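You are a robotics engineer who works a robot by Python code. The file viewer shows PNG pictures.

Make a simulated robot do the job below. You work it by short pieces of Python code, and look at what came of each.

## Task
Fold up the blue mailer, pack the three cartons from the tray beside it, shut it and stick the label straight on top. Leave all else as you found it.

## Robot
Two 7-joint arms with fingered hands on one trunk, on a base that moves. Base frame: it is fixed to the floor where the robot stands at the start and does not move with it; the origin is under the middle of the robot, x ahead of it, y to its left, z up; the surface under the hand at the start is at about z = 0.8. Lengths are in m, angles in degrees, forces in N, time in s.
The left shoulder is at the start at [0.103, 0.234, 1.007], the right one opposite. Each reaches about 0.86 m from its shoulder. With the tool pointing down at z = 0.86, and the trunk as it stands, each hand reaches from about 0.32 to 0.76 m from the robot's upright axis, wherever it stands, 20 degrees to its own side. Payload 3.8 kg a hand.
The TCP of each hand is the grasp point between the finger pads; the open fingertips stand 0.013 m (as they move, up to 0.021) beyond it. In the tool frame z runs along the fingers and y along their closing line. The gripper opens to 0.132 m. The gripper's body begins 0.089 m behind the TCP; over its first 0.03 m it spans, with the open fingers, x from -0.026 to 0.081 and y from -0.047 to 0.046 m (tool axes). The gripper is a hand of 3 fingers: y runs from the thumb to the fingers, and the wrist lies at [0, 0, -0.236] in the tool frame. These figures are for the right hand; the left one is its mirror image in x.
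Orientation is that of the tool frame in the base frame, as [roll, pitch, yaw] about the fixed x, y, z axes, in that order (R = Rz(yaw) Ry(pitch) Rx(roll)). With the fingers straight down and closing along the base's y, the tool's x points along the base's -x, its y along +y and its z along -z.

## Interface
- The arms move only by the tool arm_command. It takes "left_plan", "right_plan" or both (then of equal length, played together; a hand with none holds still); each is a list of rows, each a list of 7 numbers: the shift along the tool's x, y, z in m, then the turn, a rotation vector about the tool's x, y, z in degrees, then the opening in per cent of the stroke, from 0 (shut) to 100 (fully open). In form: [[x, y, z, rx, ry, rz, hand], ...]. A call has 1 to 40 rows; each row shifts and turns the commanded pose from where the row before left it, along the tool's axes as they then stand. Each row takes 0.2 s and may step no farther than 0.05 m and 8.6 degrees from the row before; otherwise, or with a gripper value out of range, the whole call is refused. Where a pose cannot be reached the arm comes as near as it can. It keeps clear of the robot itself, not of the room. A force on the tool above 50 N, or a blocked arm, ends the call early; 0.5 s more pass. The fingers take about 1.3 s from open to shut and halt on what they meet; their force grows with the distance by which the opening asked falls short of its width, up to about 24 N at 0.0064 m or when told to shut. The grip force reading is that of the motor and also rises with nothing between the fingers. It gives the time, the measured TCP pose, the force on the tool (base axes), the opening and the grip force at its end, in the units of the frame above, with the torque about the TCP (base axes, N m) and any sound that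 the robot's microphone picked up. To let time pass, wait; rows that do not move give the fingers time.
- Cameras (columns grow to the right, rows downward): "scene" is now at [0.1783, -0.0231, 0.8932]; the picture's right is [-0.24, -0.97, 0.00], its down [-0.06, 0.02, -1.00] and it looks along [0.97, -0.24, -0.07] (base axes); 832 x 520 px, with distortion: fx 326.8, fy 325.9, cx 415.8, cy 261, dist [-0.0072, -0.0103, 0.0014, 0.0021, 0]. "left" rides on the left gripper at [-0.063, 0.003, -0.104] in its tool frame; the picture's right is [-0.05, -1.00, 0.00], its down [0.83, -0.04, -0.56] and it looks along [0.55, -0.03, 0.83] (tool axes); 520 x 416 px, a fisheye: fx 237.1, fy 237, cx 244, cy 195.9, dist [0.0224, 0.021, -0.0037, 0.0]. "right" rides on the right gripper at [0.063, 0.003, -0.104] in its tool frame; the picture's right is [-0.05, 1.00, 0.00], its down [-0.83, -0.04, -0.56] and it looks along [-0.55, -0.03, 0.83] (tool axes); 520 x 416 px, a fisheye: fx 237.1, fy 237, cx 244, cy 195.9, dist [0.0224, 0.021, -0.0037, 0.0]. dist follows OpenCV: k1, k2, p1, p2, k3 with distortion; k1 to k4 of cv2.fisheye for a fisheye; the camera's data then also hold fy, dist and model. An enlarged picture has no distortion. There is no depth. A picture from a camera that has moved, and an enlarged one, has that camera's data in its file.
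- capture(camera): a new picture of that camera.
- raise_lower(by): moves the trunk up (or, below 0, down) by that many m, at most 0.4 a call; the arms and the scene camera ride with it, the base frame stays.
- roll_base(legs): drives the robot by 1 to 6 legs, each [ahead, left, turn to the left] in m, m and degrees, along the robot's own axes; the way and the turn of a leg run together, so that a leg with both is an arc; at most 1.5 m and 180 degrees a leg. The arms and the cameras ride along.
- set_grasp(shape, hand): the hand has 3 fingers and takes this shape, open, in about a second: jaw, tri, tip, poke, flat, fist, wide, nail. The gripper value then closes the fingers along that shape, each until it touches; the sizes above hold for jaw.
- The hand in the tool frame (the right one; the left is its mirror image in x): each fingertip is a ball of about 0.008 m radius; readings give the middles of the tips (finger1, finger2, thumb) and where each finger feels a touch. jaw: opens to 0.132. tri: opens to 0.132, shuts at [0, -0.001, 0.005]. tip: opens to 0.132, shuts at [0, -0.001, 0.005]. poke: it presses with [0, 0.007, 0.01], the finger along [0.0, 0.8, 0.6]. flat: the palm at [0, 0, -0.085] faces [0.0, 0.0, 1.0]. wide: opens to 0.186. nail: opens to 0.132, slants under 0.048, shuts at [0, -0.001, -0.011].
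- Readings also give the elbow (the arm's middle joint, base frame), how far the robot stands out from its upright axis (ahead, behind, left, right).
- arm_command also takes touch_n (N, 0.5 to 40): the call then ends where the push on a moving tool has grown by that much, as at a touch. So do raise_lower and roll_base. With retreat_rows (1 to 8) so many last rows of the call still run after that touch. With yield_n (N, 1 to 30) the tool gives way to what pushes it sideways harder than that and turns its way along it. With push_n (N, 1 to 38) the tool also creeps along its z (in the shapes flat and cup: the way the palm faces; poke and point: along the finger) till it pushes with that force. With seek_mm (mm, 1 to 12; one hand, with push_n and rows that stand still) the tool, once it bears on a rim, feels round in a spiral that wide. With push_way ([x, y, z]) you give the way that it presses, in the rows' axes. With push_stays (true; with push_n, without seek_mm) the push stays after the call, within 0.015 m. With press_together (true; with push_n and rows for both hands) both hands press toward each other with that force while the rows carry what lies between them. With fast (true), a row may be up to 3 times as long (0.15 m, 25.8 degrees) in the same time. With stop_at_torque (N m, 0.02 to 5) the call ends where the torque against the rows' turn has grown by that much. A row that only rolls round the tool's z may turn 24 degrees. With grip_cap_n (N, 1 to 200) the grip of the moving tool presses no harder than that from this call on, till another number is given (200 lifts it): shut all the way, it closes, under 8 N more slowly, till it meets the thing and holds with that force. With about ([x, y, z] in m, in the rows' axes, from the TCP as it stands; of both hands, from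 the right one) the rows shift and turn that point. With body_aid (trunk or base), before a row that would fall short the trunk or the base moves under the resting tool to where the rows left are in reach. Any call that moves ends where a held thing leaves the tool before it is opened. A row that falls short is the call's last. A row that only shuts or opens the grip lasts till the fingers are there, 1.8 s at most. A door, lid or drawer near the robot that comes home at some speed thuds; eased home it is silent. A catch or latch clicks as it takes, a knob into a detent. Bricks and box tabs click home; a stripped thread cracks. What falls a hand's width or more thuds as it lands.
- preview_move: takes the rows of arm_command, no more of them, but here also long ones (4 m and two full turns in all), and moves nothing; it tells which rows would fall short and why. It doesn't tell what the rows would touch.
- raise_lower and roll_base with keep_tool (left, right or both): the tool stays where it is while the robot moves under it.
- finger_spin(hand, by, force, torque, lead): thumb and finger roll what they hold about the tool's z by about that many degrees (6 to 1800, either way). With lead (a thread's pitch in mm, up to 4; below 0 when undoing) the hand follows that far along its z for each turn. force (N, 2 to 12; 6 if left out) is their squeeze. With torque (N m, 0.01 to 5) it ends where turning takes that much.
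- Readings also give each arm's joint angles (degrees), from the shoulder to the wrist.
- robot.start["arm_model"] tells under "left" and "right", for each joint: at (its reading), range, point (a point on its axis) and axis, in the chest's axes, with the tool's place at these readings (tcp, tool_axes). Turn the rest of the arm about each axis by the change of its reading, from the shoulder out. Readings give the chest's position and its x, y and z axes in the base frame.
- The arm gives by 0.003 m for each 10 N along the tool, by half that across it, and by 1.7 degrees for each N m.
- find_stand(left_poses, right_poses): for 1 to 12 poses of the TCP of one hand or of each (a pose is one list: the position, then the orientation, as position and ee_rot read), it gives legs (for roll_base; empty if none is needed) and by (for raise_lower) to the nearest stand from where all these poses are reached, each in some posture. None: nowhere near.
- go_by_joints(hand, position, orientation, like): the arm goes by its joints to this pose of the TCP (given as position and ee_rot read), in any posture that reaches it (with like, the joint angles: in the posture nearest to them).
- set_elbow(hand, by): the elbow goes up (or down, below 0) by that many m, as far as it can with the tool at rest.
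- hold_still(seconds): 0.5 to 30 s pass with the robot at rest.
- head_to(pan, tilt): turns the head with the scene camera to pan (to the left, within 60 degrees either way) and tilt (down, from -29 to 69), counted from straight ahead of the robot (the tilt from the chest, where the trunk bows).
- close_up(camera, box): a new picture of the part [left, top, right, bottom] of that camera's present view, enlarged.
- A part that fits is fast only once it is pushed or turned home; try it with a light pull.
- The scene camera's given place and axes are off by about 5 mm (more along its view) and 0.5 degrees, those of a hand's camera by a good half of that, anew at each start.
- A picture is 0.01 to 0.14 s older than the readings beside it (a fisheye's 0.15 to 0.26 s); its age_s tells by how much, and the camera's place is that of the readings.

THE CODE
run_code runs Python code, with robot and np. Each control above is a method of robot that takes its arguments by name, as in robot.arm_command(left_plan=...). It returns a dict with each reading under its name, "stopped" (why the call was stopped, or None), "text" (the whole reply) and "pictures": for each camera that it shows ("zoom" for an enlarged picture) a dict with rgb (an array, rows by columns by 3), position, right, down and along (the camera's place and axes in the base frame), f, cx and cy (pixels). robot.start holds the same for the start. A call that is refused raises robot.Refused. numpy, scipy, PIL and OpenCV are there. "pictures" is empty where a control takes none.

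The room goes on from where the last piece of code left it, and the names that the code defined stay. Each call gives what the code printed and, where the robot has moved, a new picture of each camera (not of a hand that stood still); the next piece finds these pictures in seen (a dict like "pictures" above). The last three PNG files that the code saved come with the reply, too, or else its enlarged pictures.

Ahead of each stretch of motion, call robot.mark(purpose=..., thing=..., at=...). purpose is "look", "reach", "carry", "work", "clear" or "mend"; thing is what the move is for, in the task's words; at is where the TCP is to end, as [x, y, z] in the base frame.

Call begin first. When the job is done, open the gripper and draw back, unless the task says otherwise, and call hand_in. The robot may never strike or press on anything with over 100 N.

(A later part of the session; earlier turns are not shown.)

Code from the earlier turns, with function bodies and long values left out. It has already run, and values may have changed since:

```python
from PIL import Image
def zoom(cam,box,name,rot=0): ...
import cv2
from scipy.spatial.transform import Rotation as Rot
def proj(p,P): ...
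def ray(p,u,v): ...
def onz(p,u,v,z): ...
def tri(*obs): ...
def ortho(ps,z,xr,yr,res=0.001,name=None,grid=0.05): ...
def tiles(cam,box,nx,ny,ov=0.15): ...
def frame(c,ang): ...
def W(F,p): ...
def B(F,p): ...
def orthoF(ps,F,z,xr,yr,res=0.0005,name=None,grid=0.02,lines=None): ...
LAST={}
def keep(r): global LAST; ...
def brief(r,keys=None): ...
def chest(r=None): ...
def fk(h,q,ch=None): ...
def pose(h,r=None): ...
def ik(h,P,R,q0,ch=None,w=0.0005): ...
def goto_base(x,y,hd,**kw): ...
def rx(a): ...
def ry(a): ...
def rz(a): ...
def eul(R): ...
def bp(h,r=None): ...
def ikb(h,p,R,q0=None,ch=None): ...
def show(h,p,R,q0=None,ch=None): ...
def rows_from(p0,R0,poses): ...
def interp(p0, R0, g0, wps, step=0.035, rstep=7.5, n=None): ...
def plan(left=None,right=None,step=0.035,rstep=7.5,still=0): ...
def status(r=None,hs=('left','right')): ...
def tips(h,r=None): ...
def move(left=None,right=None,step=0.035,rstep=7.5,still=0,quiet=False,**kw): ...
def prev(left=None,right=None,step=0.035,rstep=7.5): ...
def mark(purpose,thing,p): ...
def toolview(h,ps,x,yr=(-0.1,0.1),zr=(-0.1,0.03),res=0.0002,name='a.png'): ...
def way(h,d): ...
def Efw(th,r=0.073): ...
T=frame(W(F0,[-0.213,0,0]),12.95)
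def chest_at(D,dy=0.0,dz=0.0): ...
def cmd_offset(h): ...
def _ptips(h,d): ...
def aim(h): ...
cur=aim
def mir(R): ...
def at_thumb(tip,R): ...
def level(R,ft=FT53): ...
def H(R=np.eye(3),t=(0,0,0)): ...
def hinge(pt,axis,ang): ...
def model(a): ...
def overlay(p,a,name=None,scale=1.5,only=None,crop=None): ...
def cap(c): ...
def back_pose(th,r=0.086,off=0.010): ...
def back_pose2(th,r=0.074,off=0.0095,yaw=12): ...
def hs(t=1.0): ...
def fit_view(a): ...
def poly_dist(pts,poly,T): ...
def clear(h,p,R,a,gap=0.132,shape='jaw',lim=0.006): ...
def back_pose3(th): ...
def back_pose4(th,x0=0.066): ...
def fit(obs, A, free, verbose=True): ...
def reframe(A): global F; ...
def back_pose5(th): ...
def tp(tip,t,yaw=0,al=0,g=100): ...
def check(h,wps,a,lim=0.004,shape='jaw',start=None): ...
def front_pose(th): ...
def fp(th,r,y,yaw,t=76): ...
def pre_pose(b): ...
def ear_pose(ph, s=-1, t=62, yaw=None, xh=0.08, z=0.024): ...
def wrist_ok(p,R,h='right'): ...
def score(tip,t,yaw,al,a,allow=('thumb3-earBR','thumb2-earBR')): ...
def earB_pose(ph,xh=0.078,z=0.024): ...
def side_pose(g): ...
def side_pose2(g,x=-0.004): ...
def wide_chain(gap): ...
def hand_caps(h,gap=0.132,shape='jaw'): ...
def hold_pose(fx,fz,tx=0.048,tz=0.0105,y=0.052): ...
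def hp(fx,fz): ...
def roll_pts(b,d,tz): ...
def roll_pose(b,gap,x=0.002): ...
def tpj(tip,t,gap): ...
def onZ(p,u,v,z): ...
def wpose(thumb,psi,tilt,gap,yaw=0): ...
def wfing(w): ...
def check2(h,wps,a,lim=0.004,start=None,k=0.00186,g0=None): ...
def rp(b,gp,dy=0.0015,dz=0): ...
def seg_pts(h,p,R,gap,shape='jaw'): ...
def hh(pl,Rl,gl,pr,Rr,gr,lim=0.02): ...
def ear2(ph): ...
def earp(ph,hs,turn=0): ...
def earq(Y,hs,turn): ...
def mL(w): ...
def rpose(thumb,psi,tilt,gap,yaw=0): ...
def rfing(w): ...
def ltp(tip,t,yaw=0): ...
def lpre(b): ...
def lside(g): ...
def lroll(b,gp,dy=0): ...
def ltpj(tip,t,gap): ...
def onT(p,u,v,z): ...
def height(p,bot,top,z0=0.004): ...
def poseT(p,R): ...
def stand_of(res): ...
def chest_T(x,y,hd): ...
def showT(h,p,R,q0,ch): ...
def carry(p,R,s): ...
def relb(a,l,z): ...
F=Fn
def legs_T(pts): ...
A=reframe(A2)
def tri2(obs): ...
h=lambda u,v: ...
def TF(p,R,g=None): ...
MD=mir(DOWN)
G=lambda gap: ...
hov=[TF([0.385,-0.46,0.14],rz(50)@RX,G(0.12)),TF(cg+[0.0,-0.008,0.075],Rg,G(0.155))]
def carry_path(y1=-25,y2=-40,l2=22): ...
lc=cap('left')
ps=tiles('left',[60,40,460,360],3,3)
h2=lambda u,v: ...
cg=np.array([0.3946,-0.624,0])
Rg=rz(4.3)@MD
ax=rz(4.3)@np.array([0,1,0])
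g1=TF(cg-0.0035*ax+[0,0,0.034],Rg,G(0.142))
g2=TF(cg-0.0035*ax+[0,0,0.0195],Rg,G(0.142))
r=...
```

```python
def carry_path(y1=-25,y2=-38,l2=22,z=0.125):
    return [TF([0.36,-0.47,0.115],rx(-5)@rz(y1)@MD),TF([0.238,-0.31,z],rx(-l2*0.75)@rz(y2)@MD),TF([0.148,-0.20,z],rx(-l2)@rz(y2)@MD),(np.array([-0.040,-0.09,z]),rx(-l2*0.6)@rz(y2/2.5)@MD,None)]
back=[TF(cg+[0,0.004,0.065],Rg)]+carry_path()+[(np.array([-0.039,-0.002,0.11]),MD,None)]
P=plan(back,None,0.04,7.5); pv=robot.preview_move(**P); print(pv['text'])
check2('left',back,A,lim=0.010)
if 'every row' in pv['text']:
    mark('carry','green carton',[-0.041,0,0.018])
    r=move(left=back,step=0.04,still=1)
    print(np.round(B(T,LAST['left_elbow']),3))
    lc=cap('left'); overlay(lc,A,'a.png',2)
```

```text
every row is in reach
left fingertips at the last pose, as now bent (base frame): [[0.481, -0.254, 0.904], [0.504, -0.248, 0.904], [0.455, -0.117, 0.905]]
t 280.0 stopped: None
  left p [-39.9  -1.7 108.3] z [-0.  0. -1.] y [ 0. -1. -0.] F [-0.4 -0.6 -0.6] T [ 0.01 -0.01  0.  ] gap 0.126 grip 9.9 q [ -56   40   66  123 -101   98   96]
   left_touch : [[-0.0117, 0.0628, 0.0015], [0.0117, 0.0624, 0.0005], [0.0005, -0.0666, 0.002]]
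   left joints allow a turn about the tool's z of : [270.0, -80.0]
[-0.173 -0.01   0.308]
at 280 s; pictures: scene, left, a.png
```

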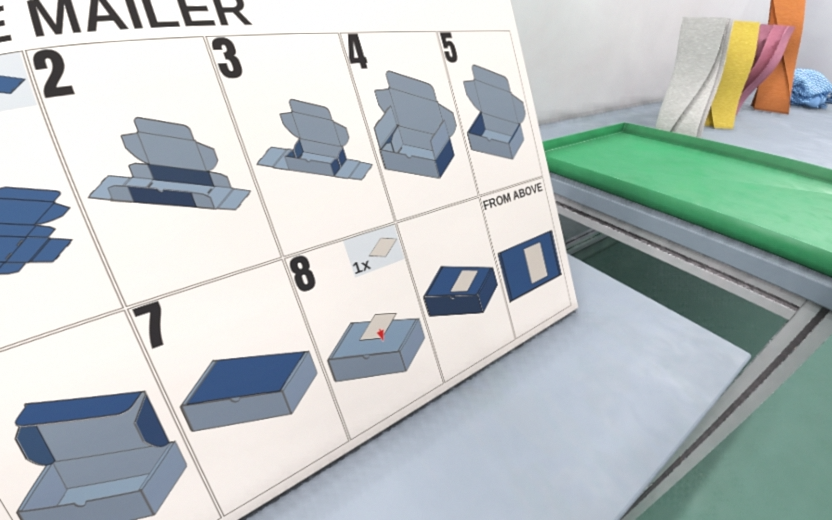

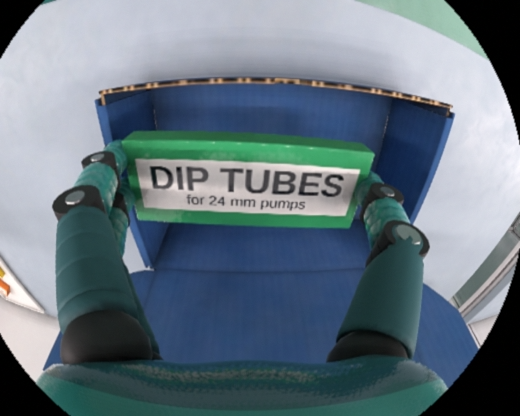

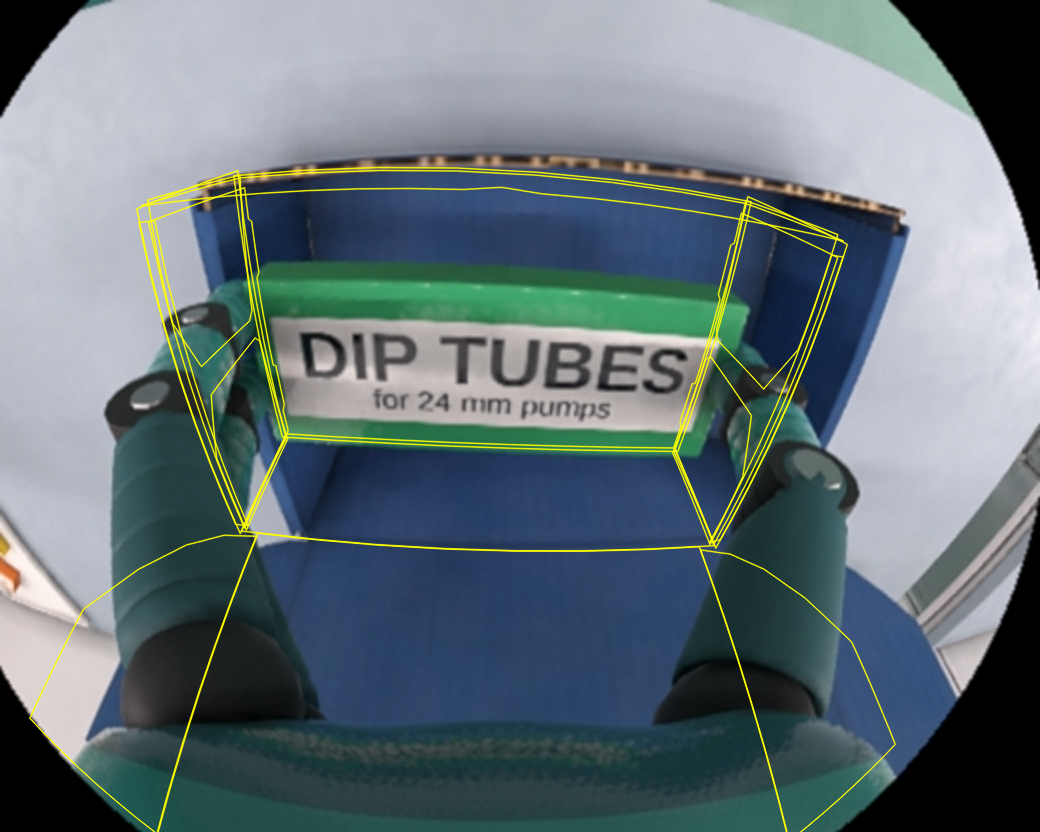

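```python
robot.mark(purpose='look',thing='mailer',at=[float(v) for v in LAST['left_position']])
r=keep(robot.head_to(pan=58,tilt=36))
sc=cap('scene'); overlay(sc,A,'a.png')
lc=cap('left')
h2=lambda u,v:(u/2-0.25,v/2-0.25)
obs=[(lc,'front',1,*h2(207,186)),(lc,'front',5,*h2(903,215)),(lc,'sideR',1,*h2(193,203)),(lc,'sideL',1,*h2(905,233)),(lc,'lid',0,*h2(309,541))]
A2=fit(obs,A,['x','y','yaw']); overlay(lc,A2,'b.png',2); overlay(sc,A2,'c.png')
```

```text
{'x': -0.0061, 'y': 0.028, 'yaw': 1.9961} [-3  4 -2  7  3 -6 -1 -4  5 -4]
at 282 s; pictures: scene, a.png, b.png, c.png
```

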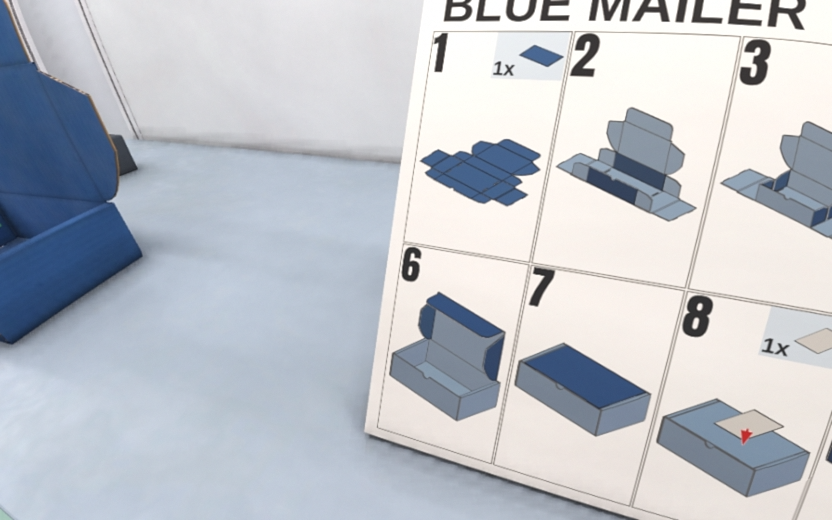

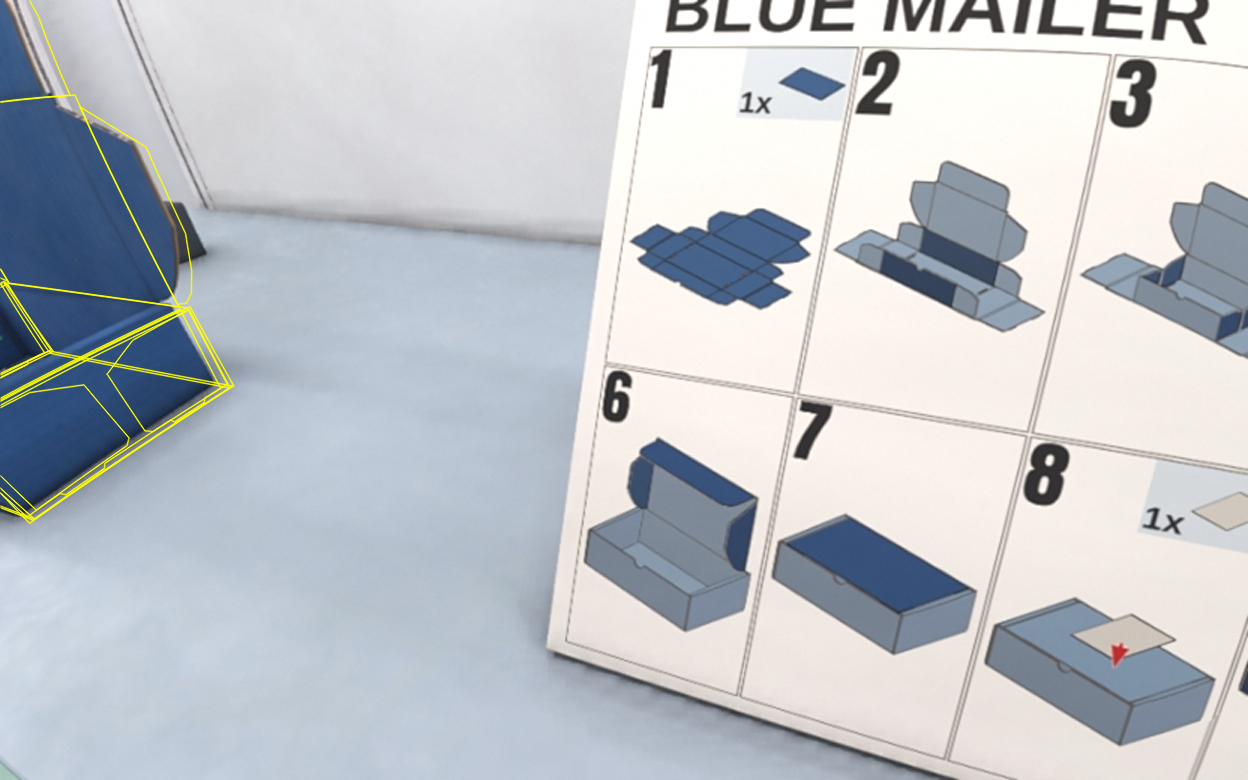

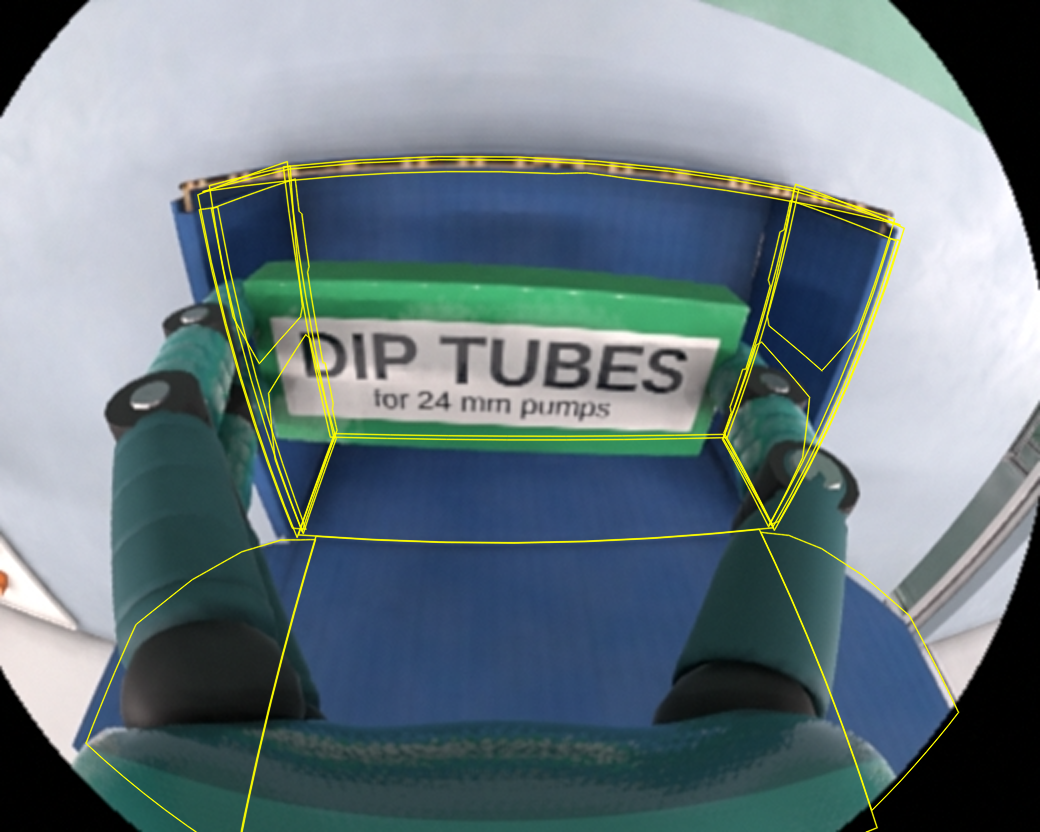

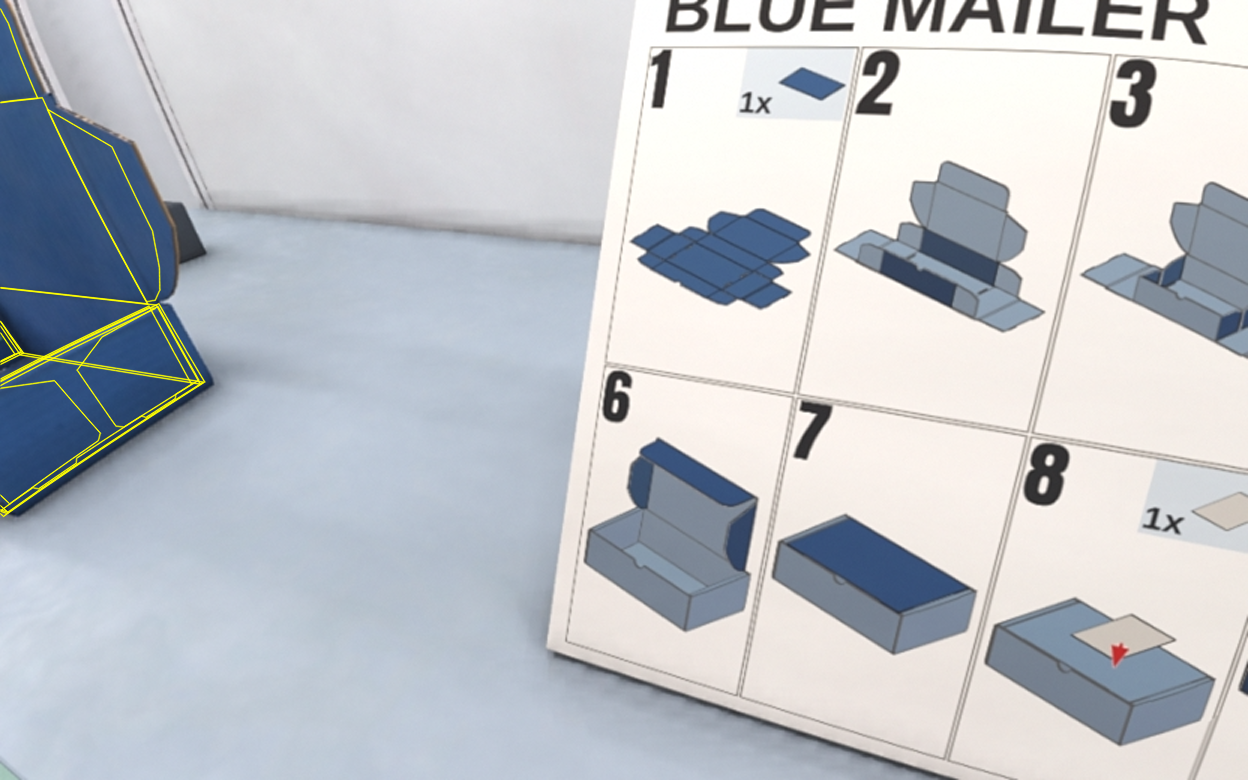

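```python
za=zoom('left',[70,70,170,140],'a.png'); zb=zoom('left',[390,80,480,150],'b.png'); zc=zoom('scene',[0,170,170,360],'c.png')
print(np.round(bp('left')[0],4))
```

```text
[-0.0377 -0.0018  0.1092]
at 282 s; pictures: a.png, b.png, c.png
```

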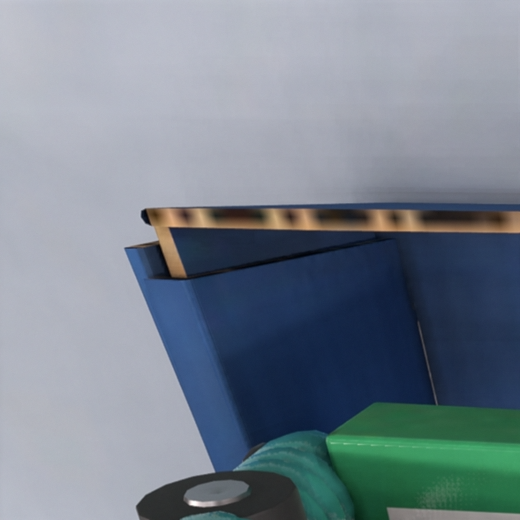

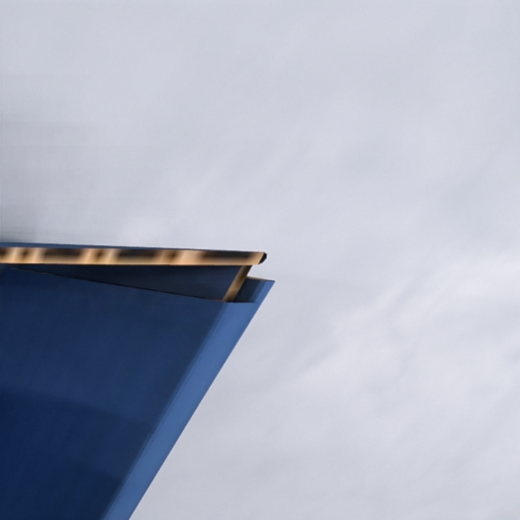

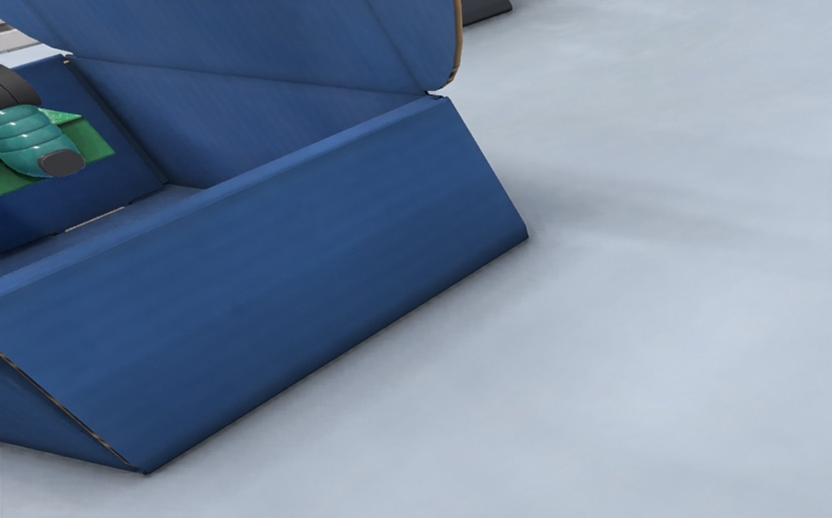

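```python
obs=[(za,'sideR',(-0.078,-0.196,0.0),125,248),(zb,'sideL',(-0.078,0.196,0.0),274,281),(za,'front',(-0.150,-0.118,0.0),147,209),(zb,'front',(-0.150,0.118,0.0),262,252),(zc,'sideR',(-0.078,-0.1205,0.0),147,473),(zc,'sideR',(0.078,-0.1205,0.0),528,237),(zc,'sideR',(0.078,-0.196,0.0),448,97),(lc,'lid',0,*h2(295,541))]
A2=fit(obs,A,['x','y','yaw','front']); A=reframe(A2)
overlay(lc,A,'b.png',2)
zt_=bp('left')[0][2]+0.002
for u,v in [(245,281),(749,308),(700,455),(275,438)]: print(np.round(B(F,onz(lc,*h2(u,v),0.8+zt_))-bp('left')[0],4))
print(np.round(bp('left')[0],4),np.round(bp('left')[1][:,1],3))
```

```text
{'x': -0.0048, 'y': 0.0211, 'yaw': 2.0832, 'front': 85.4854} [ 2  0 -4 -1  1  0 -3 -1 -3  1  0 -1 -1 -1  5 -3]
centre in bench frame [0.156  0.0272 0.    ] turned 4.9
[-0.0277 -0.0593  0.002 ]
[-0.022   0.0647  0.002 ]
[0.0264 0.0637 0.002 ]
[ 0.0206 -0.0627  0.002 ]
[-0.0337 -0.0217  0.1092] [-0.037 -0.999 -0.003]
at 282 s; pictures: b.png
```

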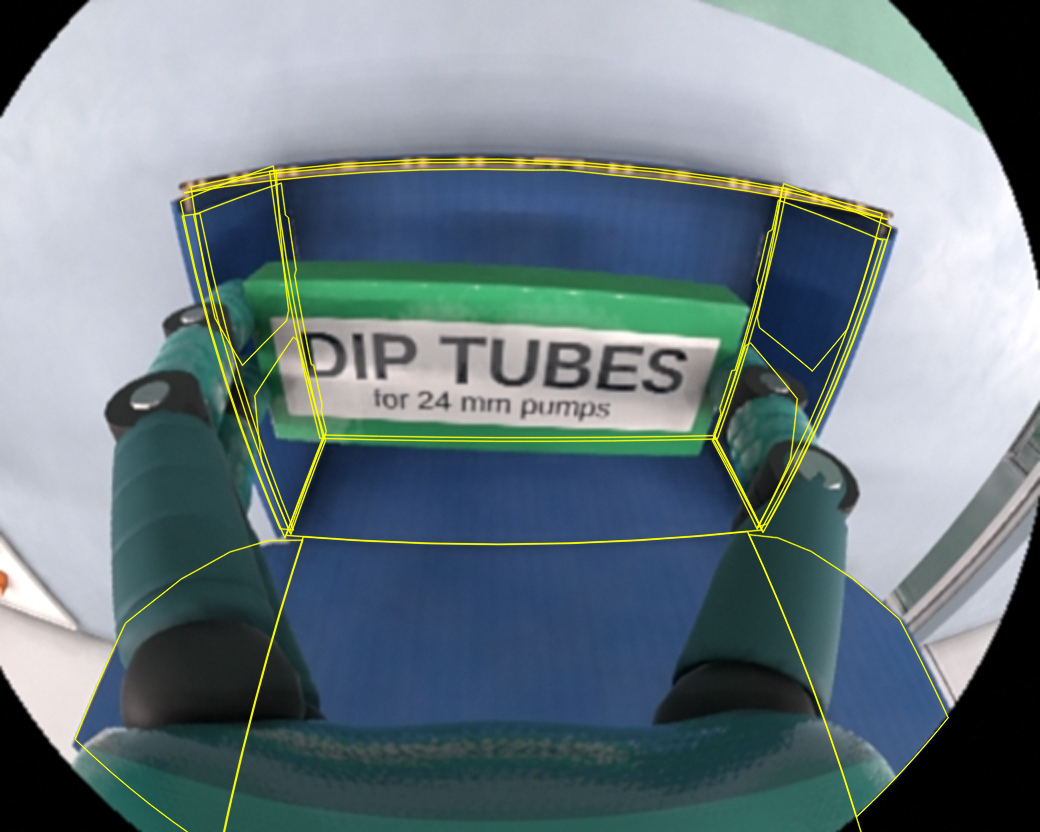

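```python
pg=np.array([-0.040,-0.001,0.018])
mark('carry','green carton',pg)
r=move(left=[(pg+[0.002,-0.003,0.078],MD,None),(pg+[0,0,0.055],MD,None),(pg+[0,0,0.009],MD,None)],step=0.025,quiet=True)
r=move(left=[(pg+[0,0,-0.001],MD,None)],step=0.005,touch_n=2)
p0=cur('left')[0]
r=move(left=[(p0,MD,G(0.143))],still=2)
mark('clear','green carton',pg+[0,0,0.1])
r=move(left=[(np.array([p0[0],p0[1],0.06]),MD,None),(np.array([p0[0]+0.002,p0[1]-0.004,0.11]),MD,G(0.13))],step=0.03,still=1)
lc=cap('left'); overlay(lc,A,'b.png',2)
```

```text
t 284.0 stopped: stopped in row 2 (left hand): the force on the tool changed by as much as was asked; the commanded pose now lies on the row's line, as far along as the tool got
  left p [-40.3  -1.3  18.8] z [ 0. -0. -1.] y [-0.01 -1.    0.  ] F [-0.4  0.5  0.2] T [-0.05  0.01  0.02] gap 0.1263 grip 10.3 q [ -52   36   53  115 -112   90   91]
   left_touch : [[-0.0115, 0.0624, 0.0002], [0.0111, 0.063, 0.001], [0.0001, -0.0663, 0.0021]]
   left joints allow a turn about the tool's z of : [270.0, -90.0]
   stopped in row 2 (left hand) : the force on the tool changed by as much as was asked; the commanded pose now lies on the row's line, as far along as the tool got
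t 285.1 stopped: None
  left p [-40.2  -1.4  18.7] z [ 0. -0. -1.] y [-0.01 -1.   -0.  ] F [-0.  -0.7 -0.2] T [-0.01 -0.02  0.03] gap 0.1354 grip 0.0 q [ -52   36   53  116 -112   90   91]
   left_mean force : [-0.08, -0.24, 0.03]
   right_mean force : [0.21, -0.21, 0.0]
   left joints allow a turn about the tool's z of : [270.0, -90.0]
t 286.7 stopped: None
  left p [-39.2  -2.4 111. ] z [ 0. -0. -1.] y [-0.01 -1.   -0.  ] F [ 0.1 -0.9  0.1] T [-0.03  0.02  0.02] gap 0.1308 grip 0.0 q [ -57   40   66  120 -101   97   94]
   left joints allow a turn about the tool's z of : [260.0, -80.0]
at 287 s; pictures: scene, left, b.png
```

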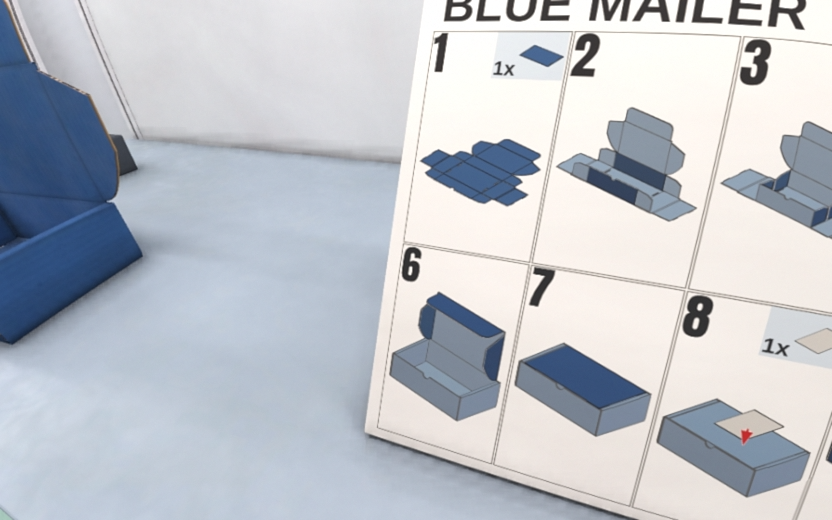

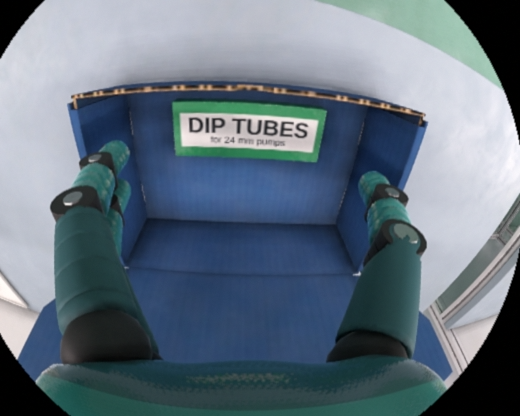

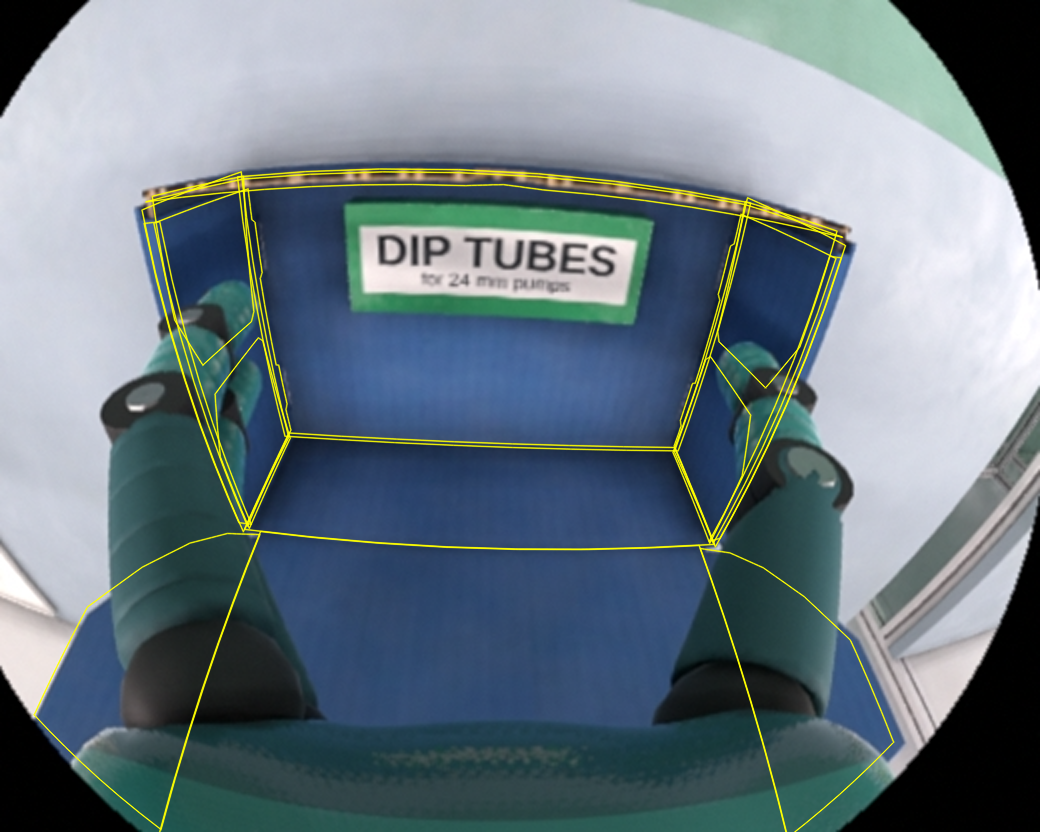

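```python
def elb():
    e=B(T,LAST['left_elbow']); c=B(T,W(F,model(A)['tuck'][2])); 
    print('elbow',np.round(e,3),'lid corner',np.round(c,3),'dist',round(np.linalg.norm(e-c),3))
co=np.array([0.553,-0.658,0]); Ro=rz(-38.9)@ry(-20)@MD
ret=[(np.array([-0.045,-0.10,0.135]),rx(-13)@rz(-18)@MD,G(0.11)),TF([0.148,-0.20,0.16],rx(-20)@rz(-38)@MD,G(0.10)),TF([0.238,-0.31,0.18],rx(-14)@rz(-38)@MD,G(0.10)),TF([0.37,-0.46,0.17],rz(-38)@ry(-8)@MD,G(0.10)),TF(co+[-0.025,0.02,0.075],Ro,G(0.10))]
prev(left=ret,step=0.04); prev(left=ret[:2],step=0.04)
robot.mark(purpose='reach',thing='orange carton',at=[float(v) for v in W(F,ret[-1][0])])
r=move(left=ret[:2],step=0.04); elb()
```

```text
24 rows; left hand would fall short: row 20, 21, 22, 23, 24 (row 20: joint 1, 2 at its end (1 is at the shoulder); short by 0.038 m and 1.0 degrees; another posture of the arm reaches the last pose; with body_aid the robot looks for a place from which the rows are in reach)
left fingertips at the last pose, as now bent (base frame): [[0.971, -0.779, 0.865], [0.991, -0.788, 0.874], [1.045, -0.651, 0.871]]
7 rows; every row is in reach
left fingertips at the last pose, as now bent (base frame): [[0.501, -0.435, 0.972], [0.522, -0.444, 0.978], [0.575, -0.313, 0.936]]
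t 288.6 stopped: None
  left p [ -26.6 -224.1  160. ] z [-0.03 -0.34 -0.94] y [-0.68 -0.69  0.27] F [0.1 0.2 0.1] T [-0.01 -0.01 -0.01] gap 0.1003 grip 0.0 q [-47  49  65 141 -78  97  88]
   left joints allow a turn about the tool's z of : [260.0, -90.0]
elbow [-0.106  0.007  0.294] lid corner [ 0.246 -0.063  0.283] dist 0.359
at 289 s; pictures: scene, left
```

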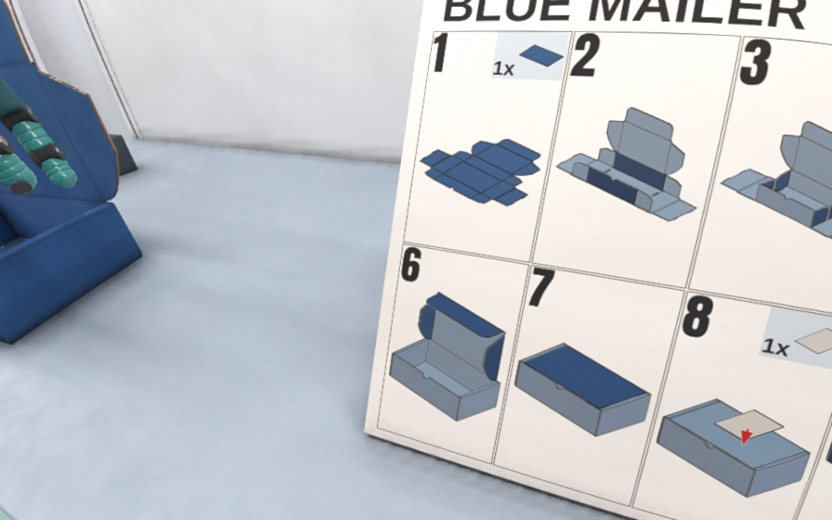

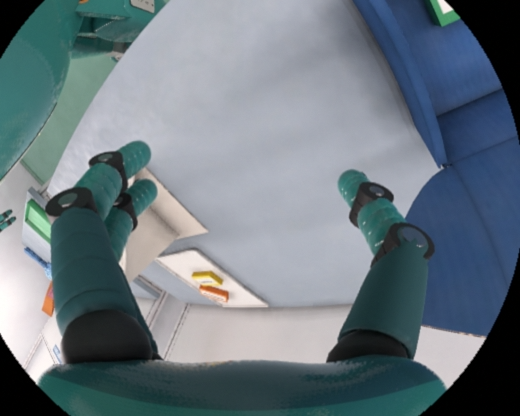

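```python
import inspect
Mo=model(A)
LIDPTS=np.vstack([np.linspace(Mo[k][i],Mo[k][(i+1)%len(Mo[k])],10) for k in ('lid','tuck','flapR','flapL','back','front','sideR') for i in range(len(Mo[k]))])
LIDT=B(T,W(F,LIDPTS))
def armclear(q,h='left',ch=None):
    P,R,pts=fk(h,q,ch); pts=[B(T,p) for p in pts]; 
    seg=np.vstack([np.linspace(pts[1],pts[3],12),np.linspace(pts[3],pts[5],12)])
    d=np.linalg.norm(seg[:,None]-LIDT[None],axis=2).min()
    return d,B(T,P),pts[3],(T['R'].T@R)[:,2]
q=np.array(LAST['left_joint angles'])
p0,R0=cur('left')
ps=interp(p0,R0,54,ret[2:],0.035,7.5)
for i,(p,R,g) in enumerate(ps):
    q,ep,er=ikb('left',p,R,q)
    d,P,E,z=armclear(q)
    print(i,np.round(P,3),np.round(q).astype(int),'elbow',np.round(E,3),'clear %.3f err %.4f'%(d,ep))
```

```text
0 [ 0.166 -0.222  0.164] [-44  55  63 141 -78  95  95] elbow [-0.072  0.015  0.302] clear 0.155 err 0.0000
1 [ 0.184 -0.244  0.168] [-41  62  59 141 -79  92 101] elbow [-0.033  0.018  0.315] clear 0.158 err 0.0000
2 [ 0.202 -0.266  0.172] [-38  70  56 140 -79  90 107] elbow [0.007 0.017 0.332] clear 0.157 err 0.0000
3 [ 0.22  -0.288  0.176] [-34  77  51 139 -79  86 112] elbow [0.045 0.011 0.355] clear 0.154 err 0.0000
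4 [ 0.238 -0.31   0.18 ] [-32  86  47 136 -78  82 116] elbow [ 0.08  -0.     0.383] clear 0.155 err 0.0000
5 [ 0.26  -0.335  0.178] [-30  96  42 133 -78  74 119] elbow [ 0.115 -0.021  0.424] clear 0.165 err 0.0000
6 [ 0.282 -0.36   0.177] [-31 108  39 130 -76  66 121] elbow [ 0.144 -0.052  0.47 ] clear 0.192 err 0.0000
7 [ 0.304 -0.385  0.175] [-34 118  39 125 -74  59 122] elbow [ 0.168 -0.092  0.507] clear 0.224 err 0.0000
8 [ 0.326 -0.41   0.173] [-38 127  40 120 -71  55 122] elbow [ 0.188 -0.133  0.53 ] clear 0.254 err 0.0000
9 [ 0.348 -0.435  0.172] [-42 135  42 114 -68  53 122] elbow [ 0.204 -0.172  0.542] clear 0.278 err 0.0000
10 [ 0.37 -0.46  0.17] [-45 142  44 107 -66  52 122] elbow [ 0.217 -0.209  0.546] clear 0.294 err 0.0000
11 [ 0.39  -0.482  0.158] [-49 146  46 102 -65  49 121] elbow [ 0.228 -0.234  0.539] clear 0.299 err 0.0000
12 [ 0.409 -0.504  0.146] [-63 146  63  96 -74  54 123] elbow [ 0.247 -0.235  0.5  ] clear 0.273 err 0.0000
13 [ 0.424 -0.517  0.14 ] [-65 146  63  95 -76  49 123] elbow [ 0.249 -0.234  0.494] clear 0.268 err 0.0127
14 [ 0.436 -0.526  0.136] [-65 146  61  95 -78  42 124] elbow [ 0.249 -0.234  0.493] clear 0.267 err 0.0294
15 [ 0.447 -0.534  0.134] [-65 146  59  95 -80  36 125] elbow [ 0.249 -0.233  0.492] clear 0.266 err 0.0487
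16 [ 0.457 -0.541  0.134] [-65 146  57  95 -82  30 126] elbow [ 0.249 -0.233  0.491] clear 0.266 err 0.0707
17 [ 0.465 -0.547  0.136] [-65 146  56  95 -84  26 128] elbow [ 0.249 -0.232  0.491] clear 0.265 err 0.0951
18 [ 0.473 -0.551  0.139] [-65 146  55  95 -87  22 130] elbow [ 0.249 -0.232  0.49 ] clear 0.265 err 0.1212
at 289 s; pictures: scene
```

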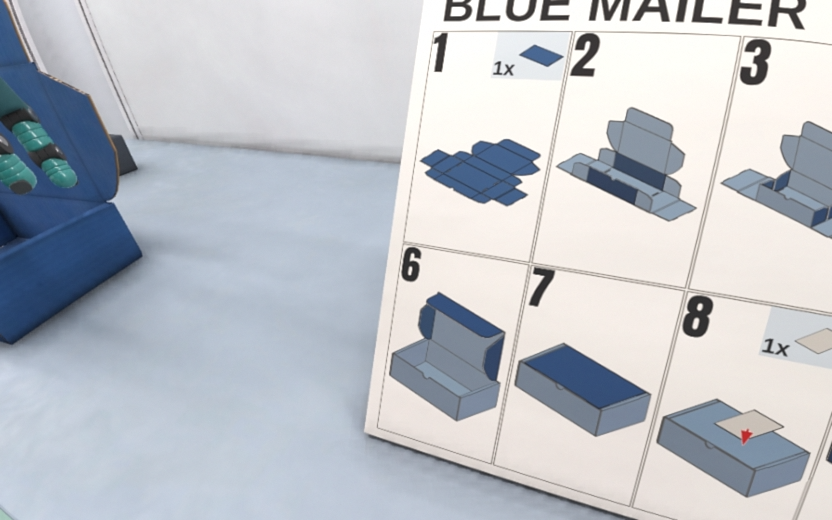

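```python
CARD=np.array([[x,y,z] for x,y in np.linspace([0.32,-0.47],[0.13,-0.88],12) for z in (0.05,0.12,0.19,0.263)]+[[x,y,z] for x,y in np.linspace([0.13,-0.47],[0.32,-0.88],12) for z in (0.05,0.12,0.19,0.263)])
def jpath(q0,q1,verbose=False):
    m=9;zmin=9;rows=[]
    for t in np.linspace(0,1,16):
        q=q0+(q1-q0)*t; d,P,E,z=armclear(q); m=min(m,d); zmin=min(zmin,P[2]); rows.append((round(t,2),np.round(P,3),np.round(z,2),np.round(E,3),round(d,3)))
    if verbose:
        for r in rows: print('   ',*r)
    return m,zmin
qn=np.array(LAST['left_joint angles'])
q=qn.copy(); QS=[]
for p,R,g in ps[:12]:
    q,ep,er=ikb('left',p,R,q); QS.append(q)
for s,q0 in (('now',qn),('i3',QS[3]),('i4',QS[4]),('i5',QS[5])):
  for i in (4,6,8,10):
    for q1 in (100,130,150):
        qq=QS[i].copy(); seed=np.array([q1,180-qq[1],qq[2]-180+(qq[0]+180-q1)*1.0,qq[3],qq[4],qq[5],qq[6]])
        qt,ep,er=ikb('left',ps[i][0],ps[i][1],seed)
        m,zmin=jpath(q0,qt)
        print(s,i,np.round(qt).astype(int),'err %.4f clear %.3f zmin %.3f'%(ep,m,zmin))
```

```text
now 4 [ 97 128 -96 141 -73  63 108] err 0.0000 clear 0.088 zmin 0.141
now 4 [ 124  131 -119  140  -79   73  110] err 0.0000 clear 0.074 zmin 0.143
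now 4 [ 140  135 -130  140  -82   80  112] err 0.0000 clear 0.076 zmin 0.143
now 6 [ 98 113 -94 136 -79  64 121] err 0.0000 clear 0.067 zmin 0.139
now 6 [ 127  113 -124  135  -82   65  121] err 0.0000 clear 0.060 zmin 0.137
now 6 [ 146  114 -143  134  -83   67  121] err 0.0000 clear 0.053 zmin 0.136
now 8 [104  98 -98 127 -82  65 128] err 0.0000 clear 0.054 zmin 0.134
now 8 [ 136   94 -136  126  -80   56  126] err 0.0000 clear 0.061 zmin 0.125
now 8 [ 144   91 -146  126  -77   52  125] err 0.0000 clear 0.058 zmin 0.121
now 10 [ 111   84 -105  116  -83   64  131] err 0.0000 clear 0.060 zmin 0.124
now 10 [ 139   74 -144  115  -70   46  125] err 0.0000 clear 0.046 zmin 0.103
now 10 [ 141   72 -146  115  -68   44  124] err 0.0000 clear 0.044 zmin 0.100
i3 4 [ 97 128 -96 141 -73  63 108] err 0.0000 clear 0.126 zmin 0.153
i3 4 [ 124  131 -119  140  -79   73  110] err 0.0000 clear 0.123 zmin 0.157
i3 4 [ 140  135 -130  140  -82   80  112] err 0.0000 clear 0.122 zmin 0.161
i3 6 [ 98 113 -94 136 -79  64 121] err 0.0000 clear 0.110 zmin 0.151
i3 6 [ 127  113 -124  135  -82   65  121] err 0.0000 clear 0.103 zmin 0.148
i3 6 [ 146  114 -143  134  -83   67  121] err 0.0000 clear 0.100 zmin 0.149
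i3 8 [104  98 -98 127 -82  65 128] err 0.0000 clear 0.087 zmin 0.145
i3 8 [ 136   94 -136  126  -80   56  126] err 0.0000 clear 0.075 zmin 0.136
i3 8 [ 144   91 -146  126  -77   52  125] err 0.0000 clear 0.070 zmin 0.131
i3 10 [ 111   84 -105  116  -83   64  131] err 0.0000 clear 0.065 zmin 0.134
i3 10 [ 139   74 -144  115  -70   46  125] err 0.0000 clear 0.055 zmin 0.113
i3 10 [ 141   72 -146  115  -68   44  124] err 0.0000 clear 0.055 zmin 0.110
i4 4 [ 97 128 -96 141 -73  63 108] err 0.0000 clear 0.141 zmin 0.159
i4 4 [ 124  131 -119  140  -79   73  110] err 0.0000 clear 0.140 zmin 0.163
i4 4 [ 140  135 -130  140  -82   80  112] err 0.0000 clear 0.140 zmin 0.167
i4 6 [ 98 113 -94 136 -79  64 121] err 0.0000 clear 0.130 zmin 0.156
i4 6 [ 127  113 -124  135  -82   65  121] err 0.0000 clear 0.124 zmin 0.154
i4 6 [ 146  114 -143  134  -83   67  121] err 0.0000 clear 0.123 zmin 0.154
i4 8 [104  98 -98 127 -82  65 128] err 0.0000 clear 0.107 zmin 0.149
i4 8 [ 136   94 -136  126  -80   56  126] err 0.0000 clear 0.096 zmin 0.139
i4 8 [ 144   91 -146  126  -77   52  125] err 0.0000 clear 0.090 zmin 0.135
i4 10 [ 111   84 -105  116  -83   64  131] err 0.0000 clear 0.081 zmin 0.137
i4 10 [ 139   74 -144  115  -70   46  125] err 0.0000 clear 0.066 zmin 0.115
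i4 10 [ 141   72 -146  115  -68   44  124] err 0.0000 clear 0.065 zmin 0.113
i5 4 [ 97 128 -96 141 -73  63 108] err 0.0000 clear 0.163 zmin 0.163
i5 4 [ 124  131 -119  140  -79   73  110] err 0.0000 clear 0.163 zmin 0.168
i5 4 [ 140  135 -130  140  -82   80  112] err 0.0000 clear 0.163 zmin 0.171
i5 6 [ 98 113 -94 136 -79  64 121] err 0.0000 clear 0.156 zmin 0.160
i5 6 [ 127  113 -124  135  -82   65  121] err 0.0000 clear 0.153 zmin 0.159
i5 6 [ 146  114 -143  134  -83   67  121] err 0.0000 clear 0.153 zmin 0.159
i5 8 [104  98 -98 127 -82  65 128] err 0.0000 clear 0.136 zmin 0.152
i5 8 [ 136   94 -136  126  -80   56  126] err 0.0000 clear 0.127 zmin 0.142
i5 8 [ 144   91 -146  126  -77   52  125] err 0.0000 clear 0.122 zmin 0.136
i5 10 [ 111   84 -105  116  -83   64  131] err 0.0000 clear 0.106 zmin 0.139
i5 10 [ 139   74 -144  115  -70   46  125] err 0.0000 clear 0.090 zmin 0.117
i5 10 [ 141   72 -146  115  -68   44  124] err 0.0000 clear 0.088 zmin 0.114
at 289 s; pictures: none, as the robot has not moved
```

```python
Ro=rz(-38.9)@ry(-20)@MD
for s in (6,7,8):
  for name,(p,R) in (('i10',ps[10][:2]),('i13',ps[13][:2]),('i15',ps[15][:2]),('hover',ps[-1][:2])):
    for q1 in (110,140):
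        seed=np.array([q1,60,-q1,90,-75,45,125])
        qt,ep,er=ikb('left',p,R,seed)
        m,zmin=jpath(QS[s],qt)
        print(s,name,np.round(qt).astype(int),'err %.4f clear %.3f zmin %.3f'%(ep,m,zmin))
print(len(ps),B(T,W(F,ps[-1][0])))
```

```text
6 i10 [ 119   83 -116  116  -80   60  130] err 0.0000 clear 0.131 zmin 0.138
6 i10 [ 140   73 -145  115  -69   45  125] err 0.0000 clear 0.117 zmin 0.118
6 i13 [ 113   69 -116  100  -80   51  129] err 0.0000 clear 0.097 zmin 0.097
6 i13 [ 127   62 -137  100  -67   39  124] err 0.0000 clear 0.089 zmin 0.078
6 i15 [ 109   60 -115   88  -79   47  126] err 0.0000 clear 0.077 zmin 0.065
6 i15 [ 119   54 -132   88  -65   37  121] err 0.0000 clear 0.071 zmin 0.046
6 hover [ 101   46 -110   64  -75   45  116] err 0.0000 clear 0.055 zmin 0.005
6 hover [ 107   43 -124   63  -61   38  112] err 0.0000 clear 0.053 zmin -0.013
7 i10 [ 119   83 -116  116  -80   60  130] err 0.0000 clear 0.149 zmin 0.142
7 i10 [ 140   73 -145  115  -69   45  125] err 0.0000 clear 0.137 zmin 0.120
7 i13 [ 113   69 -116  100  -80   51  129] err 0.0000 clear 0.114 zmin 0.100
7 i13 [ 127   62 -137  100  -67   39  124] err 0.0000 clear 0.106 zmin 0.080
7 i15 [ 109   60 -115   88  -79   47  126] err 0.0000 clear 0.091 zmin 0.067
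7 i15 [ 119   54 -132   88  -65   37  121] err 0.0000 clear 0.086 zmin 0.048
7 hover [ 101   46 -110   64  -75   45  116] err 0.0000 clear 0.060 zmin 0.006
7 hover [ 107   43 -124   63  -61   38  112] err 0.0000 clear 0.059 zmin -0.012
8 i10 [ 119   83 -116  116  -80   60  130] err 0.0000 clear 0.159 zmin 0.146
8 i10 [ 140   73 -145  115  -69   45  125] err 0.0000 clear 0.147 zmin 0.123
8 i13 [ 113   69 -116  100  -80   51  129] err 0.0000 clear 0.123 zmin 0.102
8 i13 [ 127   62 -137  100  -67   39  124] err 0.0000 clear 0.116 zmin 0.082
8 i15 [ 109   60 -115   88  -79   47  126] err 0.0000 clear 0.101 zmin 0.069
8 i15 [ 119   54 -132   88  -65   37  121] err 0.0000 clear 0.095 zmin 0.050
8 hover [ 101   46 -110   64  -75   45  116] err 0.0000 clear 0.066 zmin 0.007
8 hover [ 107   43 -124   63  -61   38  112] err 0.0000 clear 0.065 zmin -0.011
19 [ 0.528 -0.638  0.075]
at 289 s; pictures: none, as the robot has not moved
```

```python
robot.mark(purpose='reach',thing='orange carton',at=[float(v) for v in W(T,[0.553,-0.658,0.019])])
move(left=[ret[2],(ps[7][0],ps[7][1],G(0.10))],step=0.04); elb()
q0=np.array(LAST['left_joint angles'])
for i in (9,10,11):
    qt,ep,er=ikb('left',ps[i][0],ps[i][1],[120,80,-120,115,-78,58,129]); print(i,np.round(qt),ep,jpath(q0,qt))
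```

```text
t 290.5 stopped: None
  left p [ 112.9 -424.9  173. ] z [ 0.04 -0.17 -0.98] y [-0.68 -0.73  0.09] F [ 0.1 -0.8  0.1] T [-0.   -0.01  0.01] gap 0.099 grip 0.1 q [-25 122  28 125 -71  55 121]
   left joints allow a turn about the tool's z of : [290.0, -70.0]
elbow [ 0.168 -0.1    0.524] lid corner [ 0.246 -0.063  0.283] dist 0.256
9 [ 123.   89. -120.  121.  -81.   59.  129.] 8.198191438863905e-08 (np.float64(0.16924055394176085), np.float64(0.1519224556370531))
10 [ 122.   82. -120.  116.  -79.   59.  130.] 1.9563936553600996e-08 (np.float64(0.15623247680631044), np.float64(0.1427521649828991))
11 [ 119.   78. -119.  111.  -80.   55.  130.] 3.316028512231722e-08 (np.float64(0.14552668224351054), np.float64(0.1295851794193178))
at 290 s; pictures: scene, left
```

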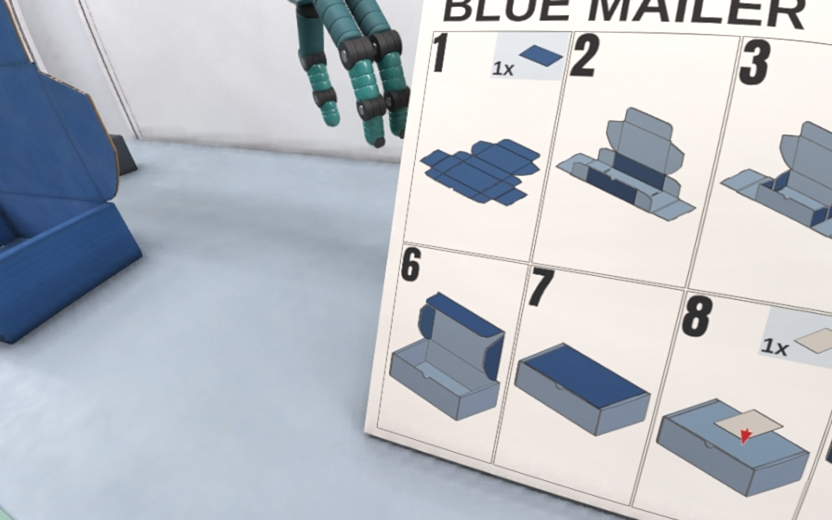

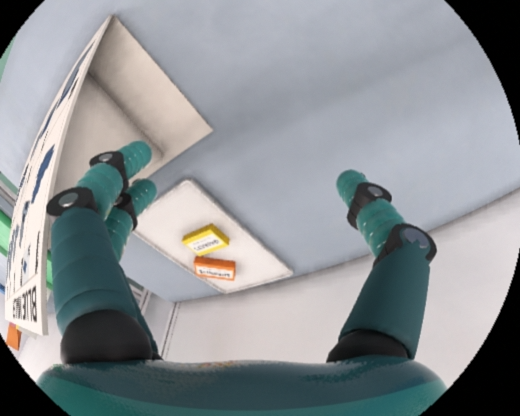

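```python
ps_,pl_=seen['scene'],seen['left']
print('card bottom left',onT(ps_,365,433,0.0),'card bottom (left cam)',onT(pl_,110,15,0.0), onT(pl_,212,130,0.0))
print('bottom right',onT(ps_,680,519,0.0))
qt,ep,er=ikb('left',ps[10][0],ps[10][1],[120,80,-120,115,-78,58,129])
jpath(q0,qt,True)
```

```text
card bottom left [ 0.124 -0.463  0.   ] card bottom (left cam) [ 0.124 -0.47   0.   ] [ 0.317 -0.467  0.   ]
bottom right [ 0.133 -0.668  0.   ]
    0.0 [ 0.305 -0.388  0.175] [ 0.06 -0.16 -0.98] [ 0.168 -0.103  0.524] 0.239
    0.07 [ 0.32  -0.373  0.179] [ 0.09 -0.18 -0.98] [ 0.159 -0.089  0.518] 0.229
    0.13 [ 0.331 -0.363  0.18 ] [ 0.1  -0.2  -0.97] [ 0.153 -0.078  0.509] 0.218
    0.2 [ 0.339 -0.358  0.178] [ 0.11 -0.23 -0.97] [ 0.151 -0.068  0.497] 0.205
    0.27 [ 0.345 -0.358  0.174] [ 0.11 -0.26 -0.96] [ 0.152 -0.062  0.483] 0.192
    0.33 [ 0.348 -0.364  0.168] [ 0.1  -0.29 -0.95] [ 0.157 -0.06   0.47 ] 0.18
    0.4 [ 0.35  -0.375  0.162] [ 0.08 -0.32 -0.94] [ 0.165 -0.061  0.457] 0.17
    0.47 [ 0.35  -0.389  0.155] [ 0.06 -0.34 -0.94] [ 0.176 -0.066  0.447] 0.162
    0.53 [ 0.349 -0.405  0.15 ] [ 0.03 -0.35 -0.94] [ 0.189 -0.075  0.44 ] 0.157
    0.6 [ 0.348 -0.422  0.146] [ 0.01 -0.35 -0.94] [ 0.203 -0.087  0.437] 0.156
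    0.67 [ 0.346 -0.439  0.143] [-0.01 -0.33 -0.94] [ 0.217 -0.101  0.439] 0.161
    0.73 [ 0.345 -0.452  0.143] [-0.01 -0.3  -0.95] [ 0.23  -0.117  0.447] 0.172
    0.8 [ 0.346 -0.462  0.144] [-0.01 -0.26 -0.96] [ 0.24  -0.135  0.459] 0.19
    0.87 [ 0.35  -0.467  0.149] [ 0.01 -0.21 -0.98] [ 0.246 -0.152  0.476] 0.212
    0.93 [ 0.358 -0.466  0.157] [ 0.05 -0.15 -0.99] [ 0.249 -0.168  0.498] 0.238
    1.0 [ 0.37 -0.46  0.17] [ 0.11 -0.09 -0.99] [ 0.246 -0.183  0.523] 0.265
at 290 s; pictures: none, as the robot has not moved
```

```python
p,R=ps[10][:2]
r=keep(robot.go_by_joints(hand='left',position=[float(v) for v in W(F,p)],orientation=[float(v) for v in Rot.from_matrix(F['R']@R).as_euler('xyz',degrees=True)],like=[float(v) for v in qt]))
status(r,['left']); elb()
if r['stopped'] is None and LAST['left_joint angles'][0]>60:
    prev(left=[ret[4]])
```

```text
t 296.1 stopped: None
  left p [ 171.8 -503.7  168.6] z [ 0.1  -0.09 -0.99] y [-0.68 -0.73 -0.  ] F [1.1 0.4 0.1] T [ 0.01 -0.    0.  ] gap 0.099 grip 0.2 q [ 118   82 -115  115  -80   60  130]
elbow [ 0.249 -0.18   0.517] lid corner [ 0.246 -0.063  0.283] dist 0.261
8 rows; every row is in reach
left fingertips at the last pose, as now bent (base frame): [[0.979, -0.765, 0.866], [0.999, -0.775, 0.874], [1.039, -0.665, 0.872]]
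at 296 s; pictures: scene, left
```

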